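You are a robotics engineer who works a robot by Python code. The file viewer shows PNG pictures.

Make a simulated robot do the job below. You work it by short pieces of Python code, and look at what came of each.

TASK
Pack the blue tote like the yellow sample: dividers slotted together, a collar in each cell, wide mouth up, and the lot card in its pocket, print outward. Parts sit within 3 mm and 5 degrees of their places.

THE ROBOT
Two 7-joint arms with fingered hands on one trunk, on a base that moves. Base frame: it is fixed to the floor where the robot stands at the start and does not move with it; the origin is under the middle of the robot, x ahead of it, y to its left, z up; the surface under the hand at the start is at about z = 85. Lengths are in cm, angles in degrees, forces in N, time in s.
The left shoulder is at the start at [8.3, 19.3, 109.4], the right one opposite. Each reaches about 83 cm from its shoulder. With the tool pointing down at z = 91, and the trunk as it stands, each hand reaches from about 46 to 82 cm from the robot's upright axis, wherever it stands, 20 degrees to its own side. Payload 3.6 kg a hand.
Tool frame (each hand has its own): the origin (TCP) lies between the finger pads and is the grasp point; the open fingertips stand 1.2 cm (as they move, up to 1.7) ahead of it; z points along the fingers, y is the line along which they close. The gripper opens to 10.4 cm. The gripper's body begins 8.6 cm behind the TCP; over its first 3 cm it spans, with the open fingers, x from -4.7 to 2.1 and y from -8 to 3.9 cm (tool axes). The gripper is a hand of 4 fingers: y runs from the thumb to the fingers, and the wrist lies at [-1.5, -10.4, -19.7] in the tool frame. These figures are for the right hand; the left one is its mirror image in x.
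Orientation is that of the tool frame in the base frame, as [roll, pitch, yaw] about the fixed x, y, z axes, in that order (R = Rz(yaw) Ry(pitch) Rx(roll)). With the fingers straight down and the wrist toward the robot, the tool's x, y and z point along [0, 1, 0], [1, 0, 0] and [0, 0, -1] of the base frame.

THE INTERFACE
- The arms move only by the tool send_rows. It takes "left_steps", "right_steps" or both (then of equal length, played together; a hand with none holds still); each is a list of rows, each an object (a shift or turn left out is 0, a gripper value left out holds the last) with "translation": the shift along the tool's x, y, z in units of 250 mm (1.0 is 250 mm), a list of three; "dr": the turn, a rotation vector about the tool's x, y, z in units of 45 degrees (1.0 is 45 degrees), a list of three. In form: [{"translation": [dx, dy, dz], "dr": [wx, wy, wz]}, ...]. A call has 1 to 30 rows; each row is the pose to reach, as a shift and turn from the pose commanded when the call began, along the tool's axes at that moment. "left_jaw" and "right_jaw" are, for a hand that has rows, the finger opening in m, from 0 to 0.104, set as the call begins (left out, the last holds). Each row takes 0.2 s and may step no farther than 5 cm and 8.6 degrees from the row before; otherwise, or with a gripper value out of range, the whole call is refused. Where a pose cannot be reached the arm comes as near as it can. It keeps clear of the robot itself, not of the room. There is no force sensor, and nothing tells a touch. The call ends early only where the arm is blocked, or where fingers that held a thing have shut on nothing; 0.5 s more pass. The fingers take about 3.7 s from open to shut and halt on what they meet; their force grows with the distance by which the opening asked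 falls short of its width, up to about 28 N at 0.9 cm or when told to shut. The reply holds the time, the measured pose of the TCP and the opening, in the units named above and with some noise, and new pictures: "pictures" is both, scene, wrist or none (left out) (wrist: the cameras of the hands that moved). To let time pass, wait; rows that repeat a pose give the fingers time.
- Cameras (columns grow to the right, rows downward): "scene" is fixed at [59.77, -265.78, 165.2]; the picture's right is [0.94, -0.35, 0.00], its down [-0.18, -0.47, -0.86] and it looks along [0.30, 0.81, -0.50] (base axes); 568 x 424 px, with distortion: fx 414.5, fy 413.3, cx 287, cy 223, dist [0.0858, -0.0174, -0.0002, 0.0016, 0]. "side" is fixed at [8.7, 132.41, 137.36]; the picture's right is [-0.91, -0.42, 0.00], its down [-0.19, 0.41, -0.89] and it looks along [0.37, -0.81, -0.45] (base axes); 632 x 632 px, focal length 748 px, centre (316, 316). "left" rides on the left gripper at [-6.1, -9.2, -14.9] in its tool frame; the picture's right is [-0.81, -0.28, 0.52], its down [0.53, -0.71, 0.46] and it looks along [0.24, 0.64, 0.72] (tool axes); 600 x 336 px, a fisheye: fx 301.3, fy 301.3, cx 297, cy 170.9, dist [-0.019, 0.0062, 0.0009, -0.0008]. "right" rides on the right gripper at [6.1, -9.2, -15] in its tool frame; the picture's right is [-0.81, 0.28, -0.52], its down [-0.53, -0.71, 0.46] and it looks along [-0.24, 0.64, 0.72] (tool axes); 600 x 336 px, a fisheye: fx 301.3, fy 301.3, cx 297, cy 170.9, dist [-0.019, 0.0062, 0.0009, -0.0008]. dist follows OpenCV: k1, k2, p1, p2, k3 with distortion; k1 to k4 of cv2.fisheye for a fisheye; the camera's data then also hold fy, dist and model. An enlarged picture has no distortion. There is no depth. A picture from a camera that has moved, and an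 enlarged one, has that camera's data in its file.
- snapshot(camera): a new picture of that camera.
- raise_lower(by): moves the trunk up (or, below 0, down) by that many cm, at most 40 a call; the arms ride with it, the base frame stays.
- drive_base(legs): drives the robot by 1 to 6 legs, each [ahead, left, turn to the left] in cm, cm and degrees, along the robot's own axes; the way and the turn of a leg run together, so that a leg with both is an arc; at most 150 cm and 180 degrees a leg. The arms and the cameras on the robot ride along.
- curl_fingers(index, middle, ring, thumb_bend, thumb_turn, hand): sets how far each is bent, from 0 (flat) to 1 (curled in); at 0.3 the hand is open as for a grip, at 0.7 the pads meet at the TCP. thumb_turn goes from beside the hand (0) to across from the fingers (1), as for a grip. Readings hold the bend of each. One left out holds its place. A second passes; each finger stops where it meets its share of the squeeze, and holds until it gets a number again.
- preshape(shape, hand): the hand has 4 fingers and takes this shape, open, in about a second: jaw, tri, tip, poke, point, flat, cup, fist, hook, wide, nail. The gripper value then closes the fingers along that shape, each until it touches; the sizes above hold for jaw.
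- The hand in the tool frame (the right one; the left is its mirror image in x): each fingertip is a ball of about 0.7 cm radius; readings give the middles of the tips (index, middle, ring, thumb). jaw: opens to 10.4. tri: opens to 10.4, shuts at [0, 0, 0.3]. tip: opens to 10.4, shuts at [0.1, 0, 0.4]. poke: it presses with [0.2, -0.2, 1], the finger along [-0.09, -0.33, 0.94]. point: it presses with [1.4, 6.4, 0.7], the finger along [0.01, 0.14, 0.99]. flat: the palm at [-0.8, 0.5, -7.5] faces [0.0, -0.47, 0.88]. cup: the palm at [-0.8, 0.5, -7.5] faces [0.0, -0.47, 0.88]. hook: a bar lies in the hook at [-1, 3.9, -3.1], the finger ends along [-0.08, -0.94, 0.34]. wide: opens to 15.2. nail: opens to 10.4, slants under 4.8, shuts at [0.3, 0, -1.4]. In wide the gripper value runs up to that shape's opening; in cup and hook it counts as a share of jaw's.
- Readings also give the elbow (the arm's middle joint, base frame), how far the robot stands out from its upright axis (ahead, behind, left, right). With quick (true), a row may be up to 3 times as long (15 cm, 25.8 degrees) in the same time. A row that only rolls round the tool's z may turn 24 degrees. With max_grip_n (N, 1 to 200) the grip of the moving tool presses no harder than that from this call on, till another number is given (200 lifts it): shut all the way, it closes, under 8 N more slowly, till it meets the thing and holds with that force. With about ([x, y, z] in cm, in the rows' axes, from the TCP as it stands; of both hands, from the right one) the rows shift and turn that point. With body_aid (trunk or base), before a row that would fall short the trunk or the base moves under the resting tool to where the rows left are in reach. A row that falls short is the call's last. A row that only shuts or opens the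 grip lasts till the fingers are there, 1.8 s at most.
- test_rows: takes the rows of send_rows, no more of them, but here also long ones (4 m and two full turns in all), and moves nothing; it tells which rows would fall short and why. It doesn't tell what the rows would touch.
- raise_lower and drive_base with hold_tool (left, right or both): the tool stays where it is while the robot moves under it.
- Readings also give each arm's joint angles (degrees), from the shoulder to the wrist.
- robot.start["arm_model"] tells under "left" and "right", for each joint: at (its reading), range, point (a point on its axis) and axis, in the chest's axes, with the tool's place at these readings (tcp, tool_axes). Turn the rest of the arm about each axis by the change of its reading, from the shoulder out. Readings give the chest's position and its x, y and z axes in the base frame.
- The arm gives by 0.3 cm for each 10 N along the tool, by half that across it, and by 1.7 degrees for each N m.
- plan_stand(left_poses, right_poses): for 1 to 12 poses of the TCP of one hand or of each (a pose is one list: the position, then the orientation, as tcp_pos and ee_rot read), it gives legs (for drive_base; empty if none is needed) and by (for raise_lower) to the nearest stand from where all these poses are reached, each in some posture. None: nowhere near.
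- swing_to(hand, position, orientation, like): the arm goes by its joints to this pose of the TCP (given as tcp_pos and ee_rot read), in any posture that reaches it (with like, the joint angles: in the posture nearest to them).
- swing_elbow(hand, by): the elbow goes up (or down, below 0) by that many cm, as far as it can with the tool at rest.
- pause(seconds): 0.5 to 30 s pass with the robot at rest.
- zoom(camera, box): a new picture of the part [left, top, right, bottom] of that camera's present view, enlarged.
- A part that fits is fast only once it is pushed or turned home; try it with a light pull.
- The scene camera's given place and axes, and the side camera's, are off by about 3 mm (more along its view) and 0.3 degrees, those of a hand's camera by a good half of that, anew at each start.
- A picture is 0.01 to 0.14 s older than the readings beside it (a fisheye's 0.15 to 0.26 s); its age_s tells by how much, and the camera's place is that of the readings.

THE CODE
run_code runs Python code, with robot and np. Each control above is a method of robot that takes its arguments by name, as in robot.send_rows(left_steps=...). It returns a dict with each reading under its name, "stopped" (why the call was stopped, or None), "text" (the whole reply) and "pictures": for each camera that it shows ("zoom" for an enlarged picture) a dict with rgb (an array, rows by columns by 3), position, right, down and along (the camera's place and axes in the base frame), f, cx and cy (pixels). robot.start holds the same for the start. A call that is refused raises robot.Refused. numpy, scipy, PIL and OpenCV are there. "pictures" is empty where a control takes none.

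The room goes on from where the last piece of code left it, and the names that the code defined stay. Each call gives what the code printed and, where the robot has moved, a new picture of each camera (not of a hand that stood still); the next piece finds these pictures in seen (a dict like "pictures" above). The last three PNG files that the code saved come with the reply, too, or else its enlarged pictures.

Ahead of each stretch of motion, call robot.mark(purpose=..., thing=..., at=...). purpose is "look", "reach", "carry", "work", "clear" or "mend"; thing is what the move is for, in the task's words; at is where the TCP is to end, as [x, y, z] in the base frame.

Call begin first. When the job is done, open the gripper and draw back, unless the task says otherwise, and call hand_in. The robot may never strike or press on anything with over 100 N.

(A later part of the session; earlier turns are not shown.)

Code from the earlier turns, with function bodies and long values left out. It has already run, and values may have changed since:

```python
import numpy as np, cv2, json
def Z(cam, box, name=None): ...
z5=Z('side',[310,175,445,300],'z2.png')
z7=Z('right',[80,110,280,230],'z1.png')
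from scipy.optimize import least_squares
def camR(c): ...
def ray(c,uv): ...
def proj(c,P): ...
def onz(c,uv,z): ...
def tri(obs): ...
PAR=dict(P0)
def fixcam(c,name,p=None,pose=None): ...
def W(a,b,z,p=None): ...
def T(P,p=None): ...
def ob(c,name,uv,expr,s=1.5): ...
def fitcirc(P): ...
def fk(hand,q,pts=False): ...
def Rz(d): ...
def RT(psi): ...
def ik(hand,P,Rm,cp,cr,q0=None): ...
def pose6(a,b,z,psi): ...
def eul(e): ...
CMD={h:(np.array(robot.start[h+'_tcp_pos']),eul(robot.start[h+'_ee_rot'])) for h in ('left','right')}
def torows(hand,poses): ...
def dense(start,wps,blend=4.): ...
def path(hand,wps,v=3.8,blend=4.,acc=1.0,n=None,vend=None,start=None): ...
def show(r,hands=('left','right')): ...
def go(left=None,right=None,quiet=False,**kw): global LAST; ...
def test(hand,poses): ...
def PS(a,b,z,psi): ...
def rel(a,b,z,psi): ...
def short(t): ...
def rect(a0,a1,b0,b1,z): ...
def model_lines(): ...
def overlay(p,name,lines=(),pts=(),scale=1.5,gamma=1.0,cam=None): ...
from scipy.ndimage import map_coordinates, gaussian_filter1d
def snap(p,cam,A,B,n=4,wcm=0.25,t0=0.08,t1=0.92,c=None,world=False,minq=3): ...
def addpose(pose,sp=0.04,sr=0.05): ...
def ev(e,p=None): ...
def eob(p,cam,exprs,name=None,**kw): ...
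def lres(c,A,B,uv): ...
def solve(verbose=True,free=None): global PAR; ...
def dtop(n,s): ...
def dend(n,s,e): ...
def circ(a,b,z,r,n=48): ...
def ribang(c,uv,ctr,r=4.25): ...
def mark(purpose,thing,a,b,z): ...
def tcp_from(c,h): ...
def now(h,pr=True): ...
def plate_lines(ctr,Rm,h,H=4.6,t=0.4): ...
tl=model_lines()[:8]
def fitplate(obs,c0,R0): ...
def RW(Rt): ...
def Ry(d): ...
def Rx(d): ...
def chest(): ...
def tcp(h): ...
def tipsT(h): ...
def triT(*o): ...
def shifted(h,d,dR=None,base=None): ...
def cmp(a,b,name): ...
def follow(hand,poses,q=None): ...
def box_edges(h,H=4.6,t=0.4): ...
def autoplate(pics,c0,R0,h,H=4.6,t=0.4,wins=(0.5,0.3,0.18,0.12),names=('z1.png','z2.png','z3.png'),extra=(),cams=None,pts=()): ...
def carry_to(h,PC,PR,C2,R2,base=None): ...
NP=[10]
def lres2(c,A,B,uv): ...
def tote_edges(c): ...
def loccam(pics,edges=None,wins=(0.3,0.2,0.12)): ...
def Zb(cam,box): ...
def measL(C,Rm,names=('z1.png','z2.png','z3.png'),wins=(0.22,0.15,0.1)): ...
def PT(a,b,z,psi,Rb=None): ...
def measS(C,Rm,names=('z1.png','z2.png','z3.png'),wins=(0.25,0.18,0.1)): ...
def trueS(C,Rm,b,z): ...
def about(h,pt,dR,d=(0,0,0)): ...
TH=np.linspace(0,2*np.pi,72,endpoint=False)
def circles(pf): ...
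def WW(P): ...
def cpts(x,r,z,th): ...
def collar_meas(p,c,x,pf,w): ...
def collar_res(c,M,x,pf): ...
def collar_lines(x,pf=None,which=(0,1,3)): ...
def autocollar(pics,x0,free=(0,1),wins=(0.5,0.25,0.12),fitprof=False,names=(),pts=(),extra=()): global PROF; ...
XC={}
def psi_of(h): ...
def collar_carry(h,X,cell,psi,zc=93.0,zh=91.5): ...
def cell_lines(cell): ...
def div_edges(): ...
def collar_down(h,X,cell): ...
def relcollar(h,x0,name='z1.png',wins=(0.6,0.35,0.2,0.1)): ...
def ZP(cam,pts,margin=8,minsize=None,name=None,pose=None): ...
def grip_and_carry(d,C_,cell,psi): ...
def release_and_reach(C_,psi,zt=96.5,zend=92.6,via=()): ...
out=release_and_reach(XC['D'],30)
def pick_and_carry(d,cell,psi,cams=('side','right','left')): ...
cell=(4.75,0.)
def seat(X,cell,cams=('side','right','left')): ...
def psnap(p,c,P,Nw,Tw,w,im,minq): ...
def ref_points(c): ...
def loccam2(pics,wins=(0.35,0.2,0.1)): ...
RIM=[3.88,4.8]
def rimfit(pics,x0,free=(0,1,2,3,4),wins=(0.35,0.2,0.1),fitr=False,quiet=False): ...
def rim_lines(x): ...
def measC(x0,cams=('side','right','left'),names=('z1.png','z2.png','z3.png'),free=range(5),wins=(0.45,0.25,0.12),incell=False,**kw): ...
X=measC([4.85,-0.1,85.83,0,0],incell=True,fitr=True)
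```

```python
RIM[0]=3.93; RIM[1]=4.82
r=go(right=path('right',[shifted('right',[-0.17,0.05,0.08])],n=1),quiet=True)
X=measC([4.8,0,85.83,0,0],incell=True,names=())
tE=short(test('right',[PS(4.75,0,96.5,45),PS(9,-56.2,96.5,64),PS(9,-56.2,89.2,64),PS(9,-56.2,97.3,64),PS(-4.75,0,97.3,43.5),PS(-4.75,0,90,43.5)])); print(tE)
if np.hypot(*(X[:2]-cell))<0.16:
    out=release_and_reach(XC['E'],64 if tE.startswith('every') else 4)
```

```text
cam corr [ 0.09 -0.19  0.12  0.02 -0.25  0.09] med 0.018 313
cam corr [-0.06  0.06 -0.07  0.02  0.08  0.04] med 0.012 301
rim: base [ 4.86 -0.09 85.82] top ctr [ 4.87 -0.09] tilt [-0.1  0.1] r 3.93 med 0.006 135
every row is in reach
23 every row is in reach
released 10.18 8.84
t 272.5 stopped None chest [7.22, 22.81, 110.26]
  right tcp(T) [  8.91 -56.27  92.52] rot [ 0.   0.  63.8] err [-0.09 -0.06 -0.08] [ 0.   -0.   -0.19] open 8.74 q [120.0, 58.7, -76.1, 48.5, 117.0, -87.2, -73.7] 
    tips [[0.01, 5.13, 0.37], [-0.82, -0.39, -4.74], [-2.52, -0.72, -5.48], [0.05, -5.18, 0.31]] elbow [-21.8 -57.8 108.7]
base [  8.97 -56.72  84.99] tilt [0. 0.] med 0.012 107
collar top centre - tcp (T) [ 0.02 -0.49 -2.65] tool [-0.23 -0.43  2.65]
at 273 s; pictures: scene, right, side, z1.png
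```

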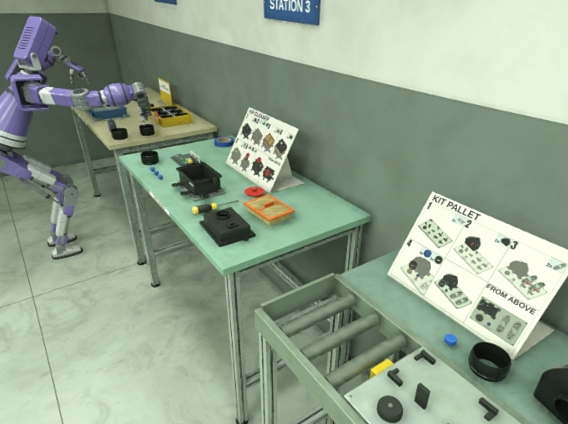

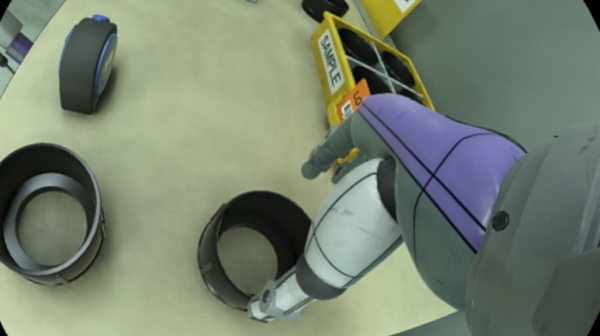

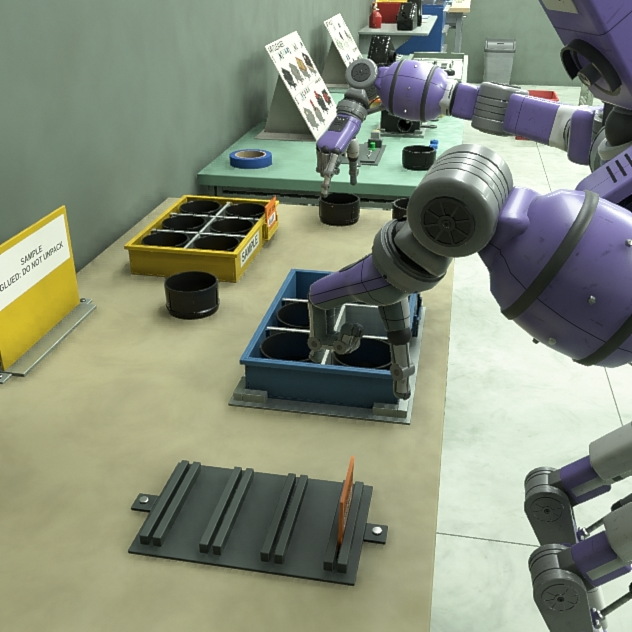

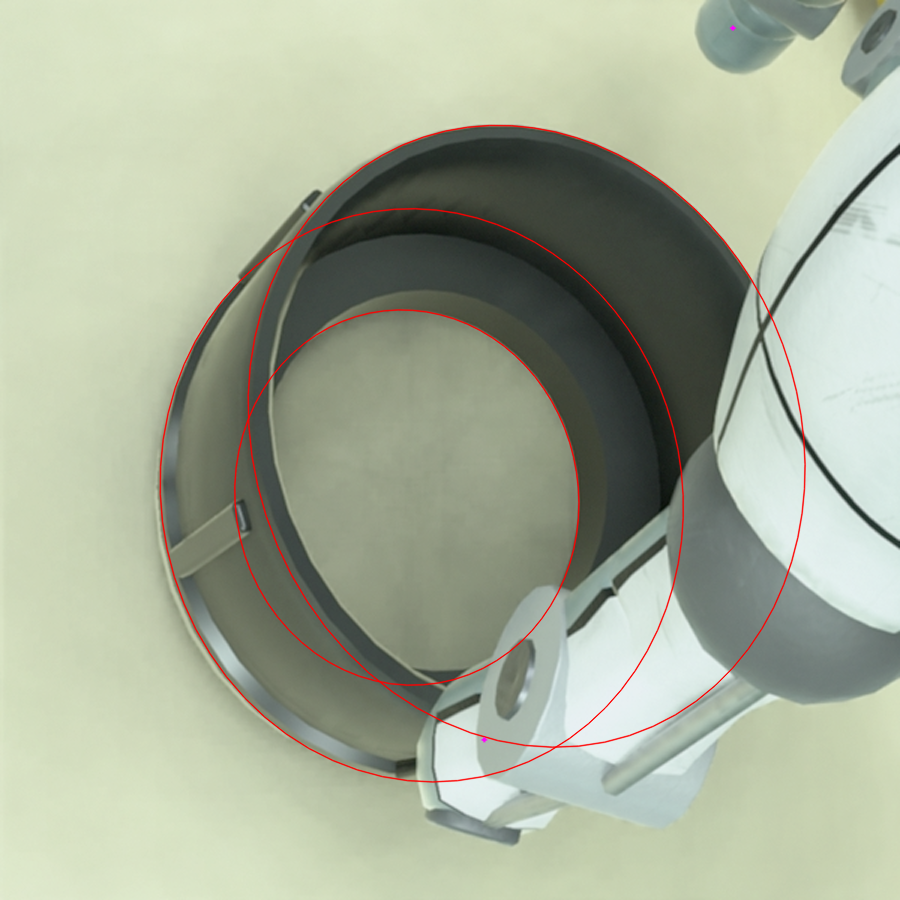

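```python
pF=Zb('right',[0,135,150,295]); XC['F']=autocollar([pF],[-6.5,-55.9,85,0,0],wins=(0.6,0.3,0.15))
print('tape top',T(tri([(fixcam(z5,'side'),(468,246)),(fixcam(z7,'right'),(463,464))])[0]))
def pick_and_carry(d,cell,psi,cams=('side','right','left'),zc=93.):
    r=go(right=path('right',[shifted('right',[d[0],d[1],-1.4]),shifted('right',[d[0],d[1],d[2]-0.5])],blend=0.6,acc=0.6),right_jaw=0.095,quiet=True)
    r=go(right=[CMD['right']]*2,right_jaw=0.0,max_grip_n=6)
    ft=r['right_fingertips']
    if not 9.1<ft[0][1]-ft[3][1]<9.8: print('odd grip'); return None
    C_=T(CMD['right'][0])+[-0.12,0.12,-4.3]
    mark('carry','collar',*cell,90.1)
    p,ok=collar_carry('right',C_,cell,psi,zc=zc,zh=91.6)
    if not ok: return None
    r=go(right=p)
    return measC([*cell,91.5,0,0],cams=cams)
cell=(-4.75,0.)
X=pick_and_carry(out[1],cell,43.5,cams=('right','left'))
```

```text
base [ -6.48 -55.94  85.  ] tilt [0. 0.] med 0.037 100
tape top [ -6.787 -39.803  91.27 ]
t 275.3 stopped None chest [7.22, 22.81, 110.26]
  right tcp(T) [  8.87 -56.72  89.42] rot [ 0.   0.  63.8] err [-0.14 -0.02 -0.03] [ 0.   -0.   -0.19] open 8.14 q [115.9, 58.8, -75.3, 48.0, 117.5, -84.7, -76.3] 
    tips [[-0.02, 4.61, 0.45], [-0.76, -0.38, -5.44], [-2.43, -0.72, -6.13], [-0.03, -4.83, 0.33]] elbow [-21.7 -58.  107.7]
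26 every row is in reach
t 281.0 stopped None chest [7.33, 22.82, 110.52]
  right tcp(T) [-4.74 -0.14 95.95] rot [ 0.1 -0.1 43.2] err [-0.06  0.02  0.05] [ 0.14 -0.   -0.29] open 8.15 q [132.5, 13.6, -87.6, 113.0, 68.4, -70.8, 61.3] 
    tips [[-0.02, 4.61, 0.45], [-0.79, -0.16, -5.92], [-2.6, -0.53, -6.63], [-0.03, -4.83, 0.33]] elbow [ -9.7 -37.1 114.7]
cam corr [-0.09 -0.07  0.09  0.04 -0.22  0.03] med 0.027 251
cam corr [-0.05  0.09 -0.07  0.04  0.06  0.07] med 0.011 259
base [-4.82  0.   91.47] tilt [0.8 0.1] med 0.021 139
at 281 s; pictures: scene, right, side, z1.png, z2.png
```

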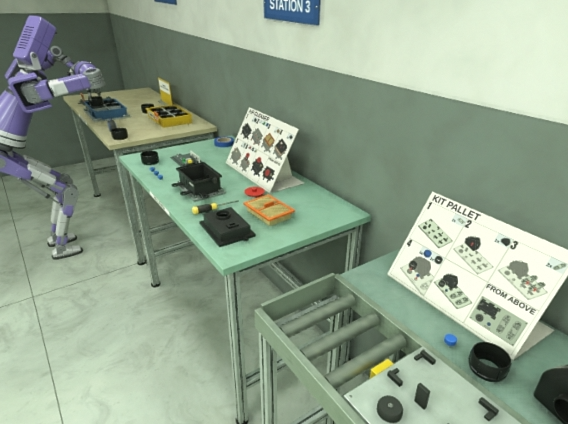

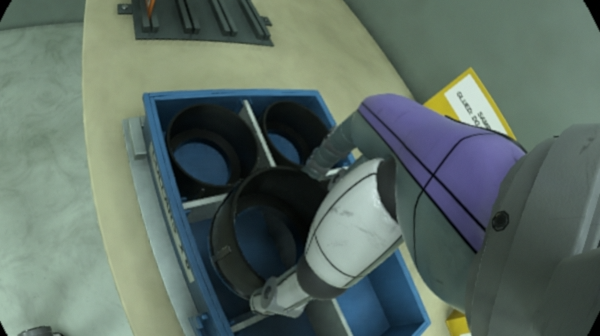

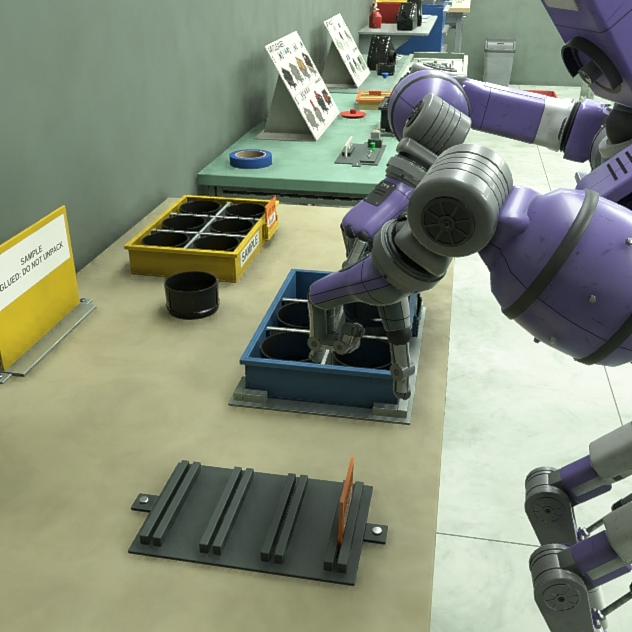

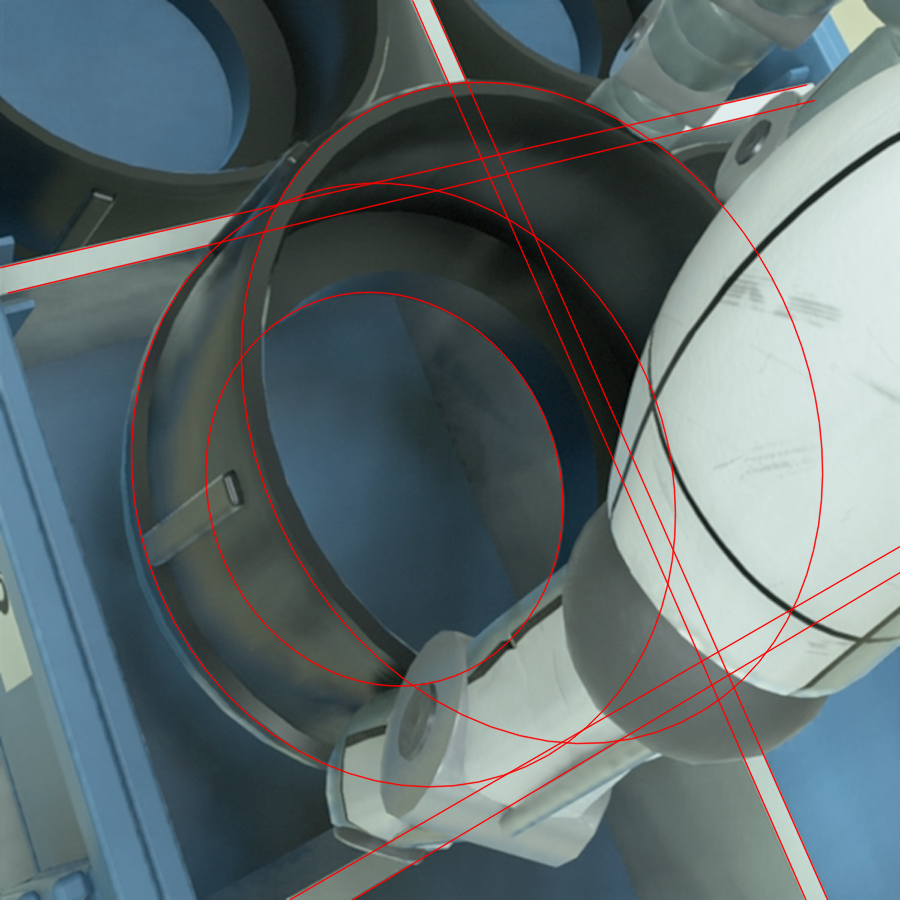

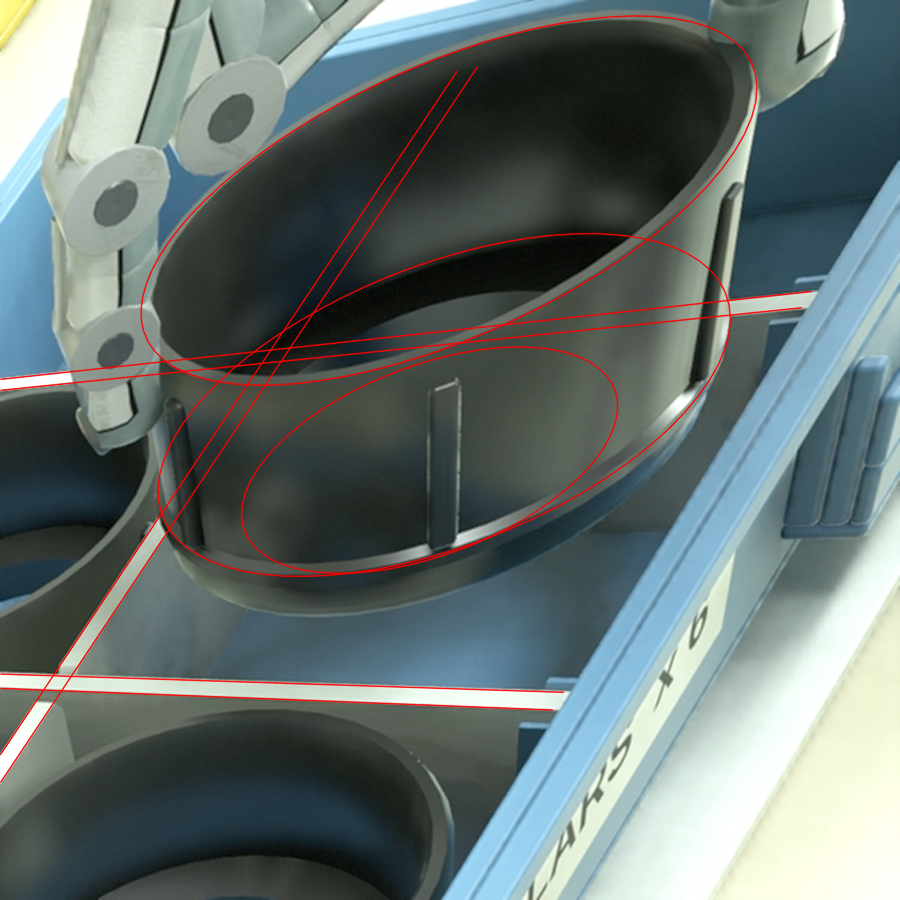

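```python
def seat(X,cell,cams=('right','left')):
    r=go(right=collar_down('right',X,cell))
    X=measC([*cell,85.83,0,0],cams=cams,incell=True,names=('z2.png','z3.png'))
    return X,(np.hypot(*(X[:2]-cell))<0.18 and abs(X[2]-85.83)<0.15 and np.degrees(np.hypot(*X[3:]))<1.5)
X,ok=seat(X,cell)
if ok: out=release_and_reach(XC['F'],40)
```

```text
t 283.2 stopped None chest [7.37, 22.69, 110.82]
  right tcp(T) [-4.78 -0.02 90.3 ] rot [ 0.  -0.2 43.2] err [-0.17  0.11  0.15] [ 0.14 -0.15 -0.29] open 8.15 q [126.9, 13.5, -93.2, 113.9, 59.7, -67.5, 64.2] 
    tips [[-0.02, 4.61, 0.45], [-0.79, -0.16, -5.92], [-2.6, -0.53, -6.63], [-0.03, -4.83, 0.33]] elbow [ -9.3 -37.3 111.4]
cam corr [-0.19 -0.14  0.01  0.03 -0.14  0.01] med 0.024 250
cam corr [-0.05  0.07 -0.07  0.03  0.06  0.07] med 0.011 254
rim: base [-4.65 -0.04 85.86] top ctr [-4.66 -0.03] tilt [-0.1 -0.1] r 3.93 med 0.004 99
22 every row is in reach
released 10.239999999999998 8.96
t 289.3 stopped None chest [7.36, 22.79, 110.42]
  right tcp(T) [ -6.56 -55.93  92.76] rot [ 0.   0.  40.1] err [-0.08  0.06  0.16] [-0.    0.    0.11] open 8.84 q [127.8, 98.9, -88.4, 105.0, 112.8, -66.1, -37.9] 
    tips [[-0.02, 5.1, 0.31], [-0.75, -0.38, -4.71], [-2.51, -0.76, -5.6], [0.06, -5.21, 0.25]] elbow [-42.1 -64.  109.3]
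base [ -6.48 -55.76  84.94] tilt [0. 0.] med 0.01 105
collar top centre - tcp (T) [ 0.02  0.03 -2.99] tool [0.01 0.03 2.99]
at 289 s; pictures: scene, right, side, z2.png, z3.png, z1.png
```

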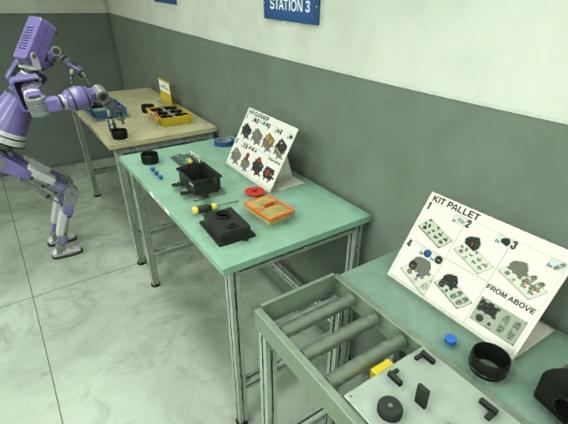

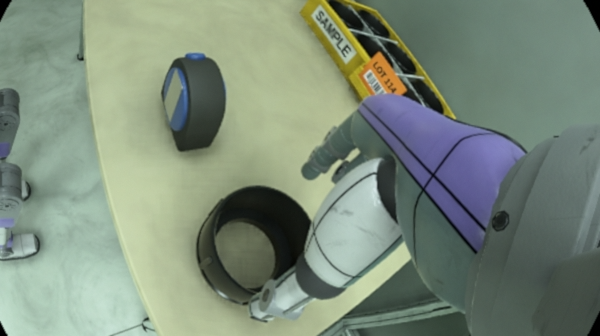

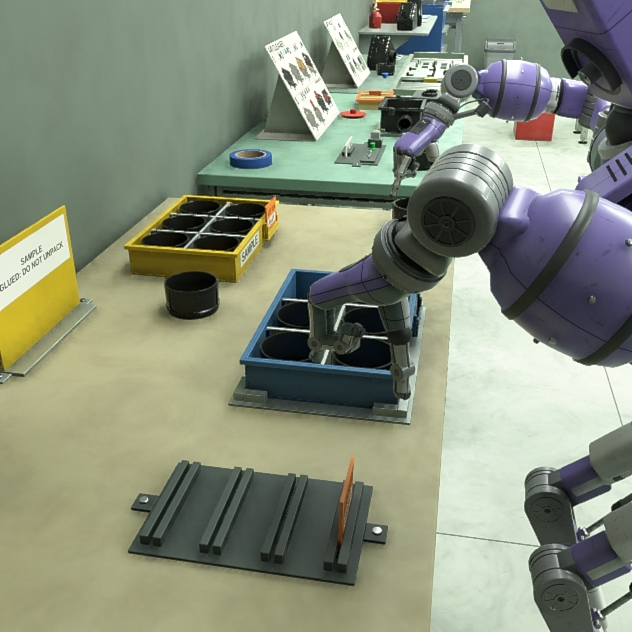

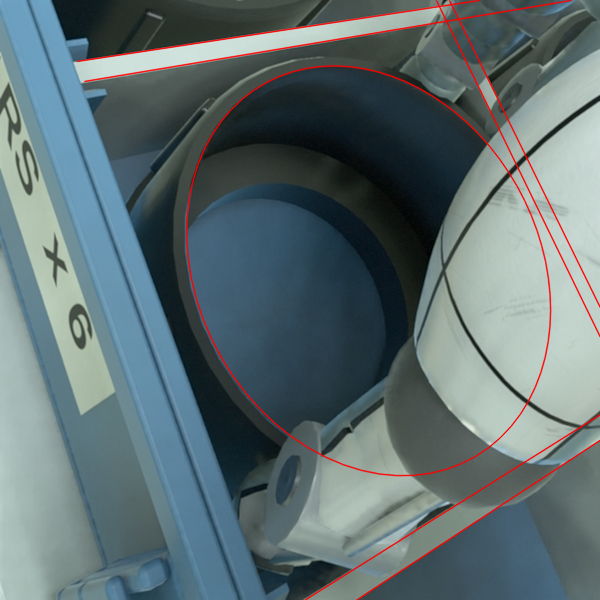

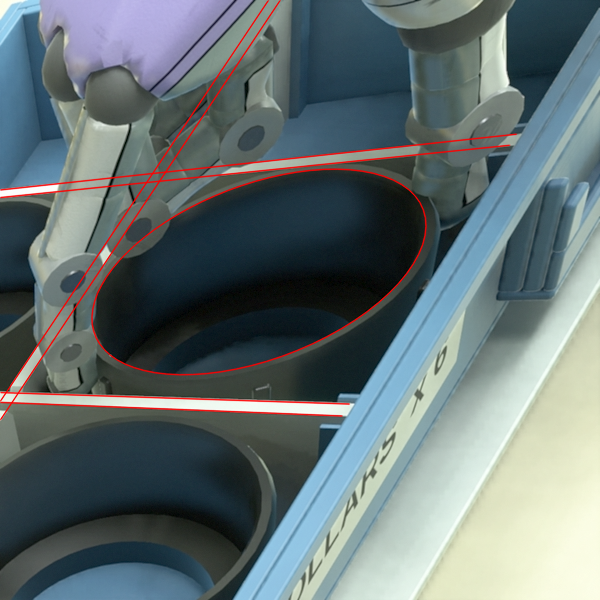

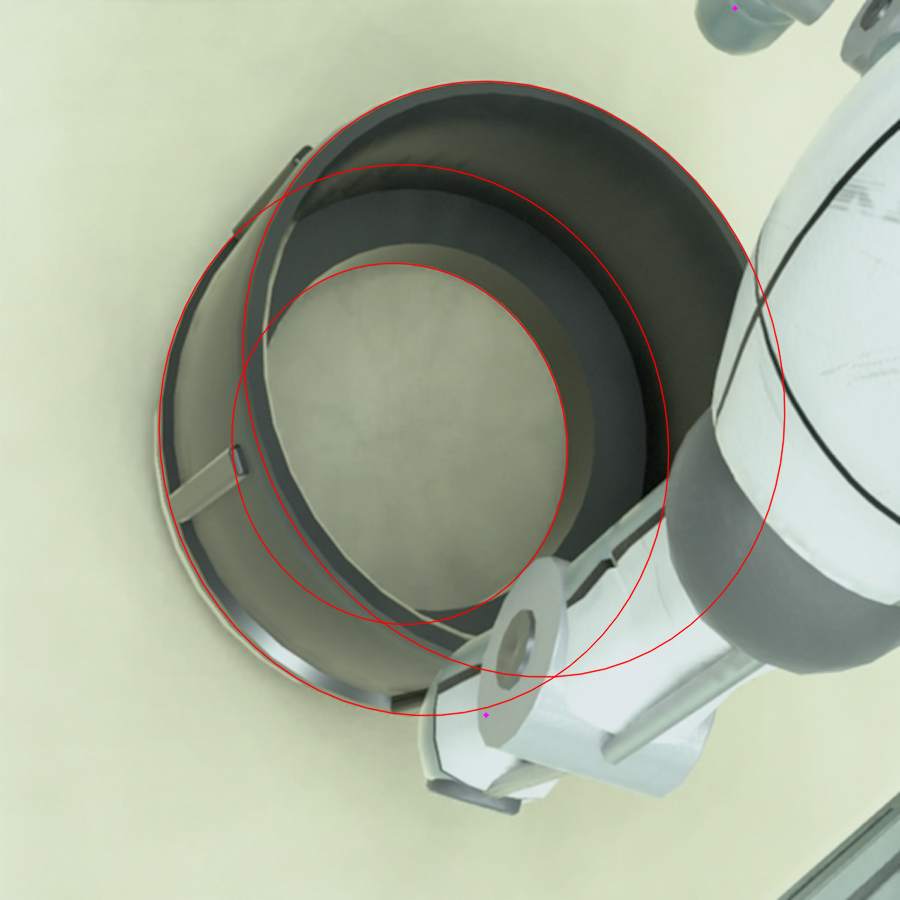

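```python
import inspect
print(out)
print(XC)
print({h:(T(CMD[h][0])) for h in CMD})
```

```text
(array([ -6.48 , -55.755,  84.939,   0.   ,   0.   ]), array([ 0.016,  0.03 , -2.985]))
{'C': array([ -0.889, -24.835,  85.   ,   0.   ,   0.   ]), 'A': array([23.997,  9.356, 85.   ,  0.   ,  0.   ]), 'B': array([25.274, -9.854, 85.   ,  0.   ,  0.   ]), 'D': array([  5.669, -40.737,  85.   ,   0.   ,   0.   ]), 'E': array([  8.997, -56.164,  85.   ,   0.   ,   0.   ]), 'F': array([ -6.48 , -55.937,  85.   ,   0.   ,   0.   ])}
{'left': array([ -6.6,  30. , 100. ]), 'right': array([ -6.48 , -55.987,  92.6  ])}
at 289 s; pictures: none, as the robot has not moved
```

```python
cell=(-4.75,-9.5)
X=pick_and_carry(out[1],cell,45,cams=('side','right'),zc=94)
print(X)
```

```text
t 292.2 stopped None chest [7.37, 22.79, 110.42]
  right tcp(T) [ -6.38 -55.86  89.18] rot [ 0.  -0.1 40.1] err [0.08 0.1  0.07] [ 0.06 -0.08  0.11] open 7.93 q [124.3, 99.1, -91.9, 105.2, 112.8, -59.8, -40.9] 
    tips [[0.03, 4.62, 0.48], [-0.82, -0.35, -5.31], [-2.52, -0.61, -6.09], [0.02, -4.79, 0.34]] elbow [-42.4 -63.6 109.2]
23 every row is in reach
t 297.2 stopped None chest [7.49, 22.76, 110.4]
  right tcp(T) [-4.72 -9.49 95.9 ] rot [ 0.1  0.2 44.7] err [-0.1   0.12  0.  ] [-0.07  0.21 -0.29] open 8.09 q [133.1, 32.0, -87.5, 124.3, 73.1, -67.4, 52.9] 
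    tips [[0.03, 4.62, 0.48], [-0.8, -0.2, -5.9], [-2.51, -0.38, -6.62], [0.14, -4.79, 0.22]] elbow [-12.7 -46.7 114.4]
cam corr [-0.07 -0.09 -0.11  0.17 -0.14  0.16] med 0.061 229
base [-4.83 -9.29 91.85] tilt [ 0.2 -0. ] med 0.011 95
[-4.825 -9.293 91.852  0.003 -0.   ]
at 297 s; pictures: scene, right, side, z1.png, z2.png
```

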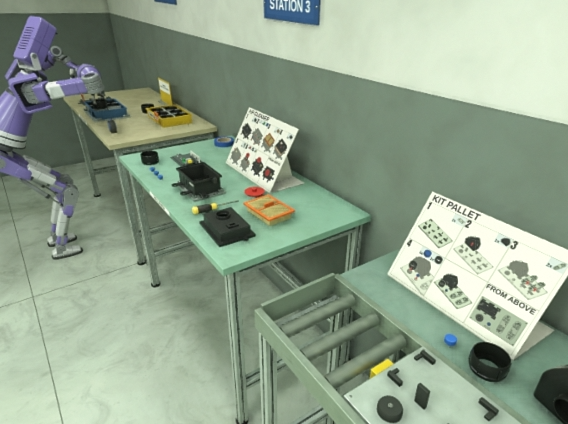

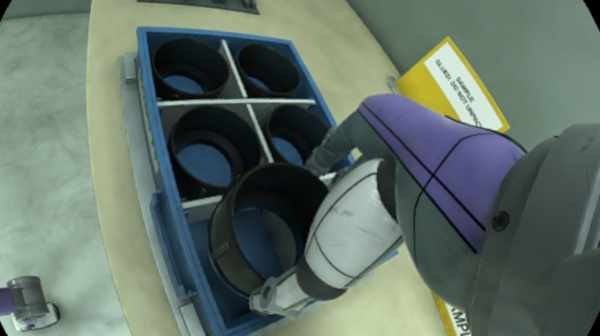

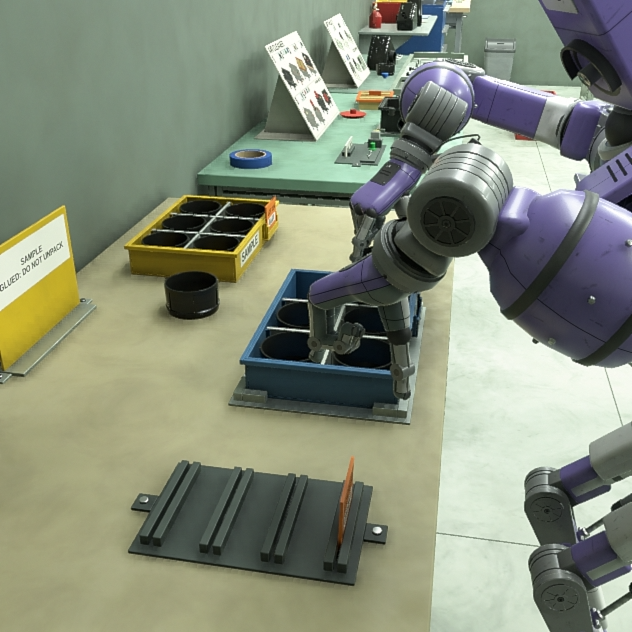

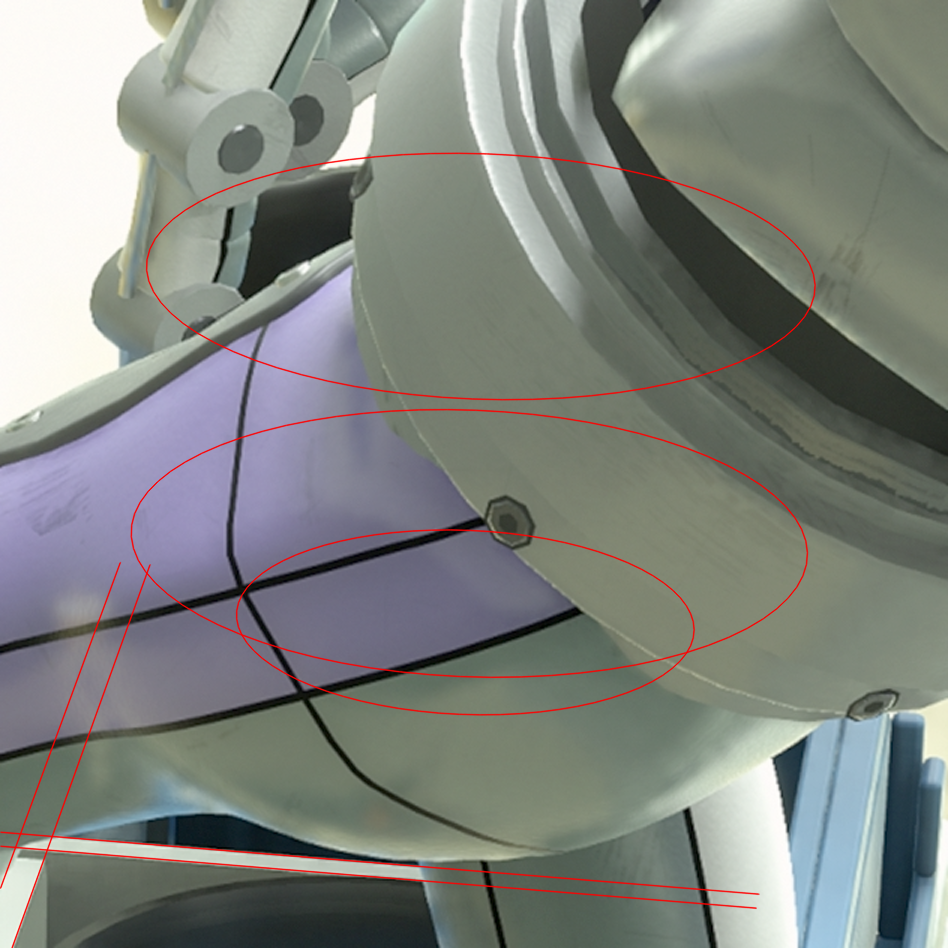

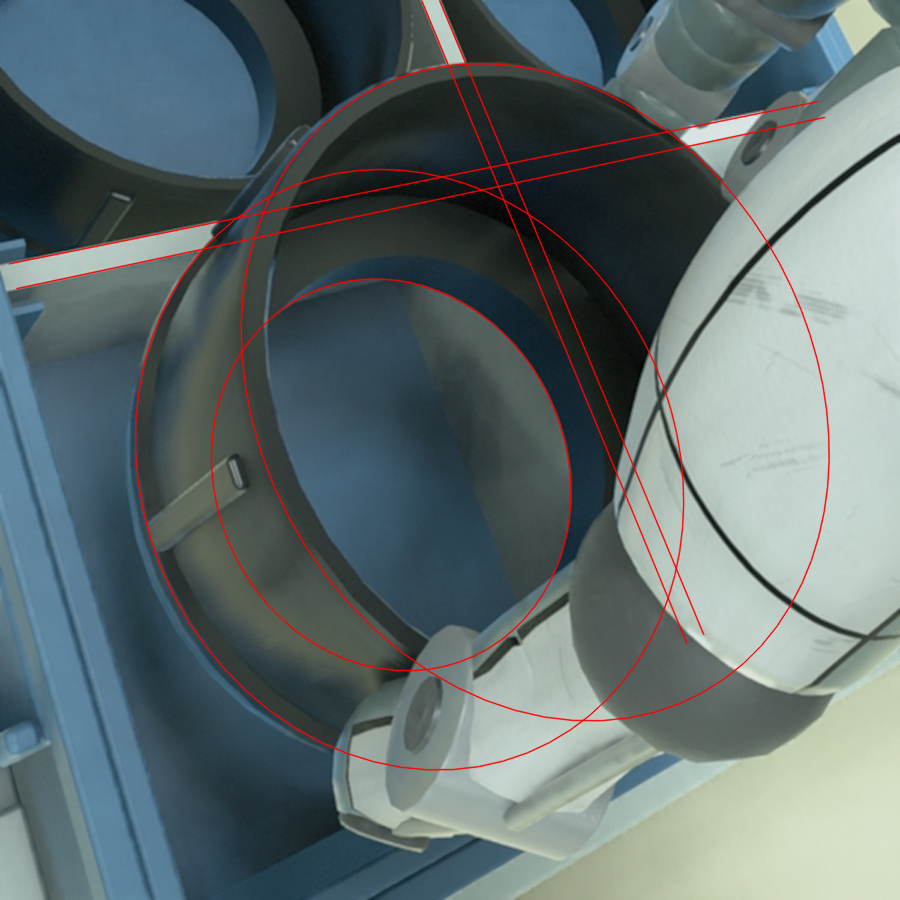

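```python
for k in range(2):
    X1=measC([-4.8,-9.3,91.8,0,0],cams=('right',),names=('z1.png',),wins=(0.25,0.12,0.08))
    X2=measC([-4.75,-9.3,91.72,0,0],cams=('right',),names=('z2.png',),free=(0,1,3,4),wins=(0.25,0.12,0.08))
```

```text
cam corr [-0.04 -0.11 -0.12  0.12 -0.25  0.14] med 0.059 226
base [-4.91 -9.33 91.98] tilt [0.2 0.3] med 0.007 85
cam corr [-0.03 -0.09 -0.12  0.16 -0.27  0.12] med 0.061 225
base [-4.75 -9.26 91.72] tilt [-0.1 -0.2] med 0.009 74
cam corr [-0.02 -0.1  -0.11  0.15 -0.31  0.13] med 0.063 225
base [-4.9  -9.33 91.97] tilt [0.3 0.4] med 0.007 85
cam corr [-0.02 -0.1  -0.12  0.13 -0.28  0.11] med 0.06 226
base [-4.74 -9.26 91.72] tilt [-0.1 -0.2] med 0.01 72
at 297 s; pictures: z1.png, z2.png
```

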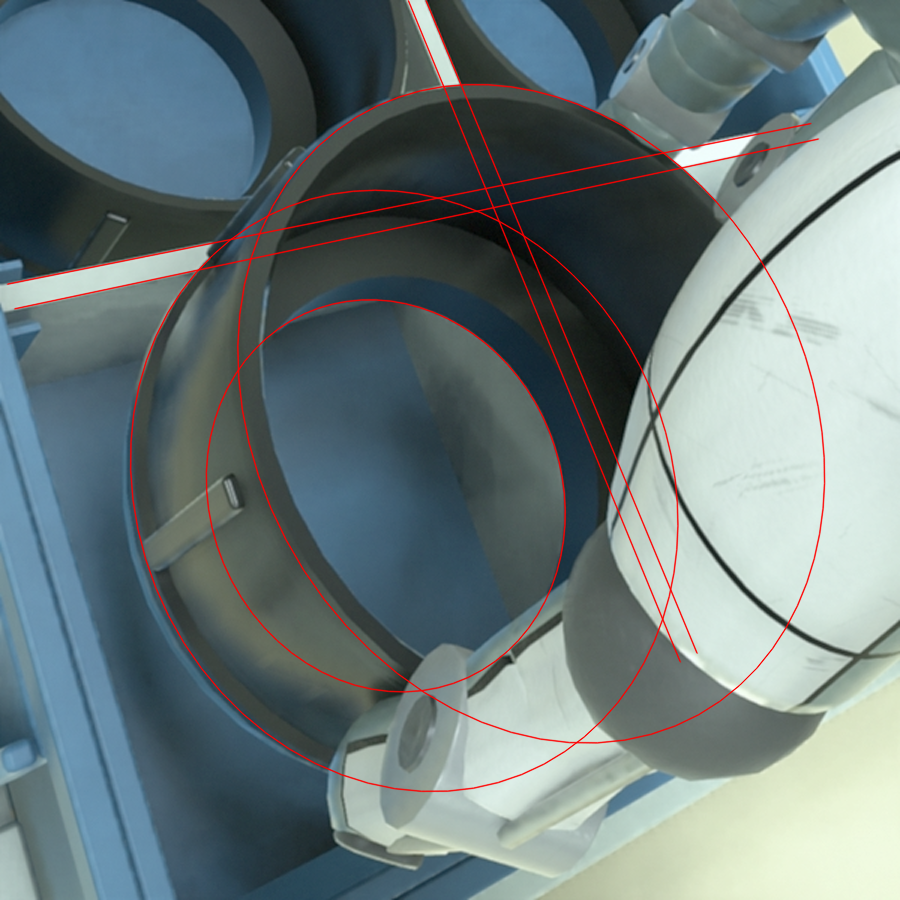

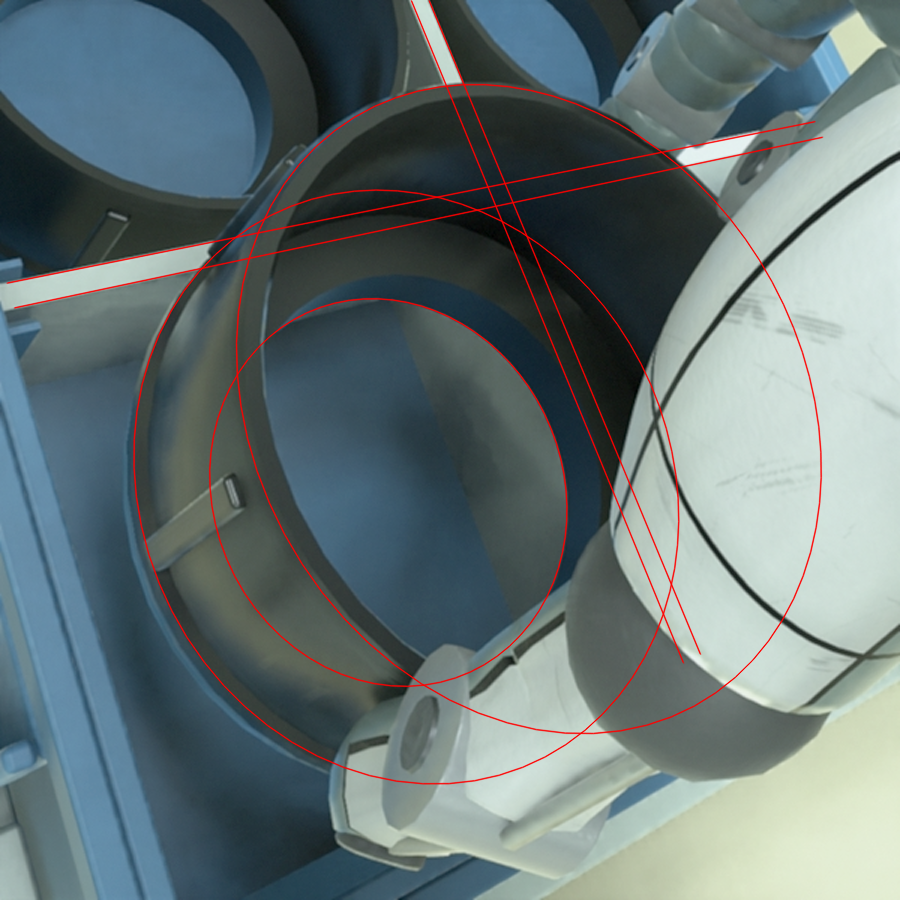

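```python
X=np.array([-4.82,-9.29,91.76,0,0])
X,ok=seat(X,cell,cams=('right',))
print(X,ok)
```

```text
t 299.4 stopped None chest [7.48, 22.76, 110.36]
  right tcp(T) [-4.69 -9.82 90.04] rot [ 0.1  0.1 44.7] err [-0.14  0.    0.18] [ 0.    0.14 -0.29] open 8.09 q [126.8, 32.7, -92.8, 125.9, 62.5, -64.0, 55.6] 
    tips [[0.03, 4.62, 0.48], [-0.8, -0.2, -5.9], [-2.51, -0.38, -6.62], [0.14, -4.79, 0.22]] elbow [-12.2 -47.4 111. ]
cam corr [ 0.14 -0.11 -0.18  0.24 -0.32  0.15] med 0.034 245
rim: base [-4.57 -9.44 85.71] top ctr [-4.6  -9.48] tilt [ 0.5 -0.4] r 3.93 med 0.004 41
[-4.568 -9.436 85.709  0.009 -0.006] False
at 299 s; pictures: scene, right, side, z2.png
```

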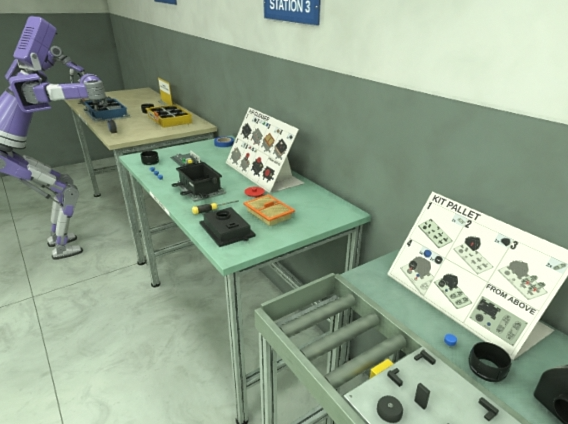

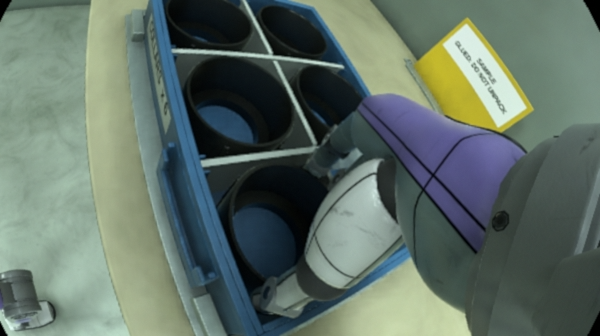

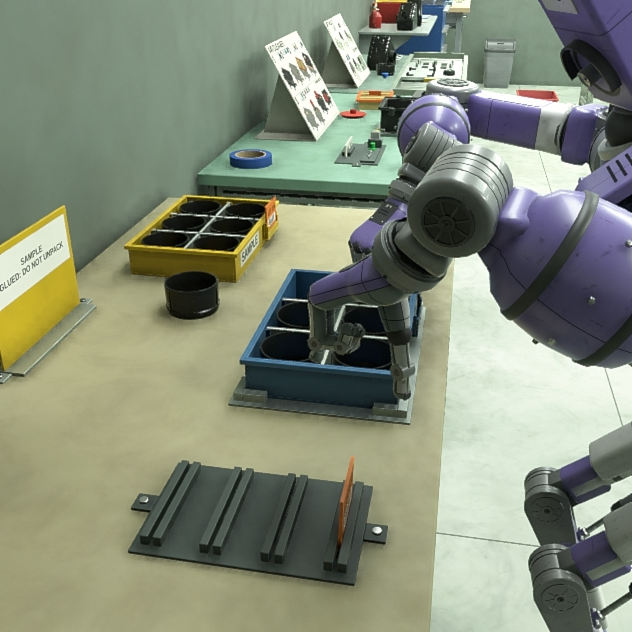

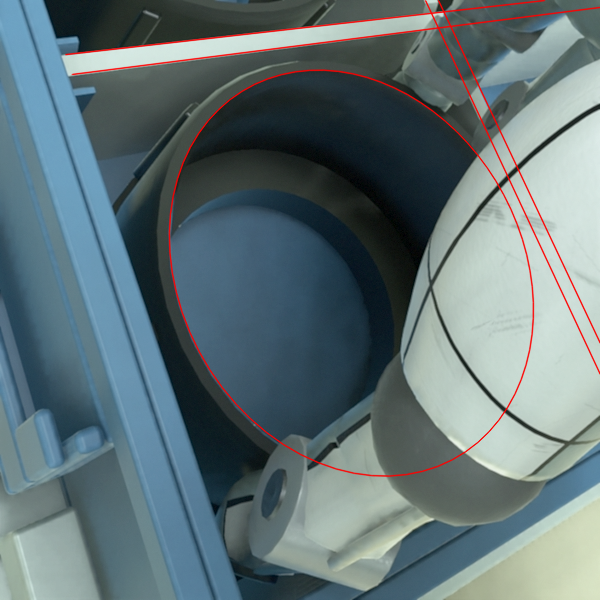

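```python
Xf=measC([*cell,85.83,0,0],cams=('right',),incell=True,free=(0,1),names=(None,))
pk1=ZP('right',[[-10.6,-13.5,85.5],[-10.6,-3,85.5],[-10.6,-13.5,91.5],[-10.6,-3,91.5],[-12,-8,88]],12)
others=[Zb('right',b) for b in ([0,16,320,336],[300,200,436,336],[140,0,380,180])]
loccam2([pk1]+others)
overlay(pk1,'z1.png',tl,gamma=0.7)
pk1a=Zb('right',[175,240,235,300]); pk1b=Zb('right',[140,130,200,190])
for p in (pk1a,pk1b): p['pose']=pk1['pose']
overlay(pk1a,'z2.png',tl,gamma=0.7); overlay(pk1b,'z3.png',tl,gamma=0.7)
```

```text
cam corr [ 0.19 -0.15 -0.18  0.1  -0.49  0.19] med 0.03 244
rim: base [-4.68 -9.53 85.83] top ctr [-4.68 -9.53] tilt [0. 0.] r 3.93 med 0.006 37
cam corr [ 0.11 -0.18 -0.19  0.1  -0.19  0.12] med 0.019 414
at 299 s; pictures: z1.png, z2.png, z3.png
```

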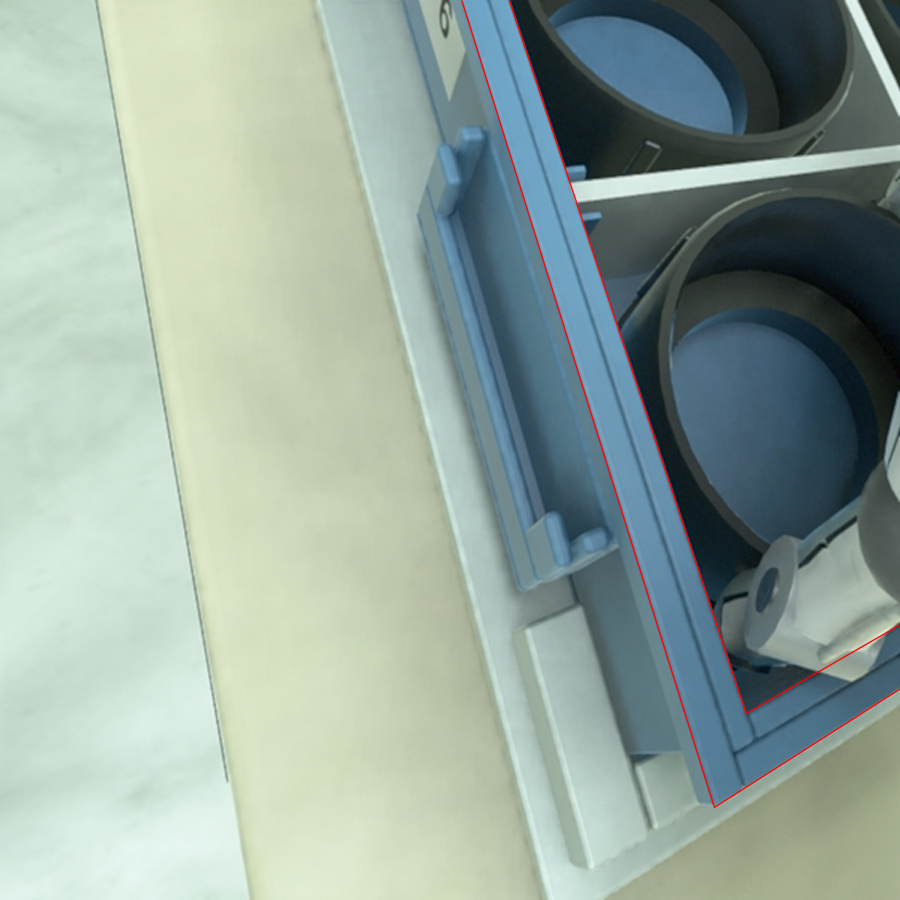

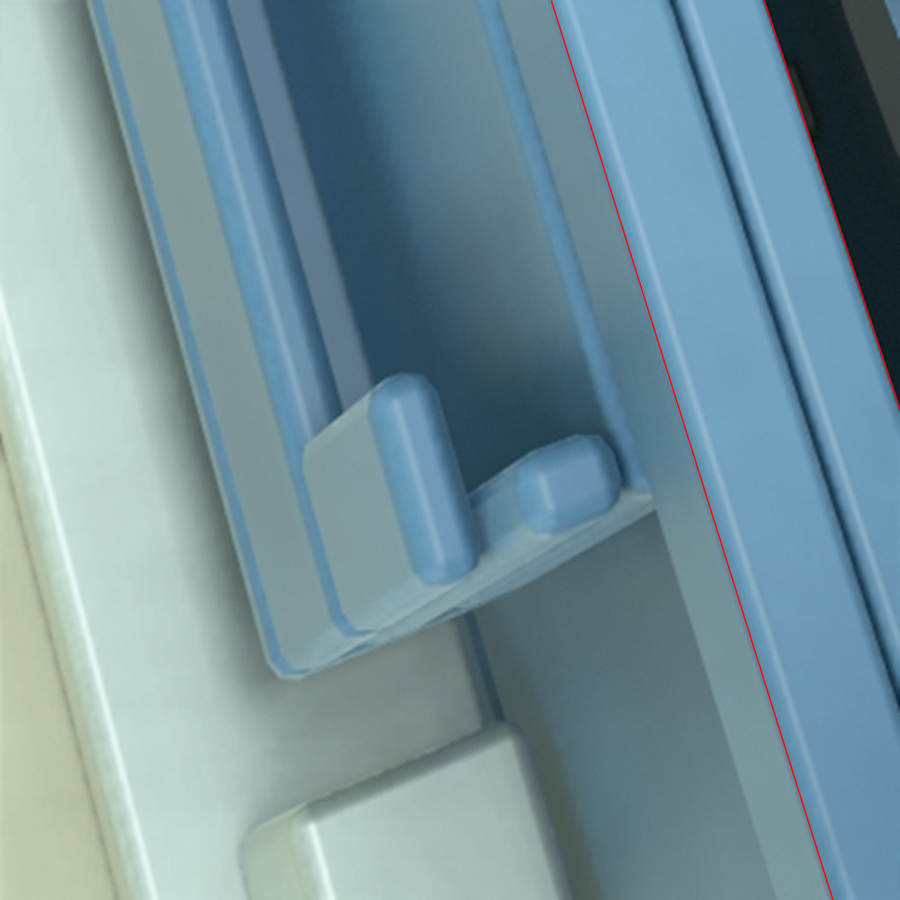

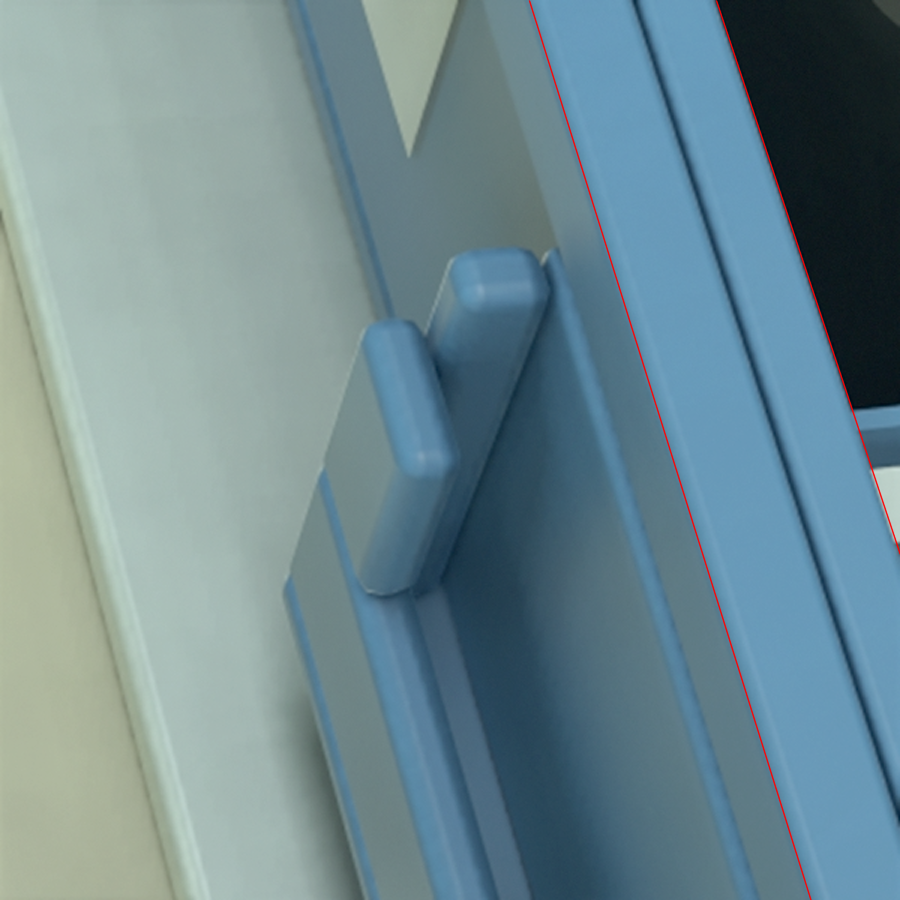

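```python
out=release_and_reach(XC['B'],9)
print(out)
```

```text
17 every row is in reach
released 10.09 8.87
t 304.7 stopped None chest [7.32, 22.69, 110.53]
  right tcp(T) [25.01 -9.6  92.72] rot [0. 0. 9.] err [-0.27  0.3   0.12] [-0.    0.    0.01] open 9.15 q [126.0, -2.1, -89.9, 37.4, 71.8, -60.9, 35.0] 
    tips [[-0.02, 5.04, 0.46], [-0.93, -0.33, -4.65], [-2.47, -0.76, -5.55], [0.03, -5.26, 0.31]] elbow [ -9.  -28.5 111. ]
base [25.02 -9.83 85.22] tilt [0. 0.] med 0.01 94
collar top centre - tcp (T) [ 0.01 -0.18 -2.73] tool [-0.17 -0.02  2.73]
(array([25.024, -9.825, 85.22 ,  0.   ,  0.   ]), array([ 0.012, -0.177, -2.734]))
at 305 s; pictures: scene, right, side, z1.png
```

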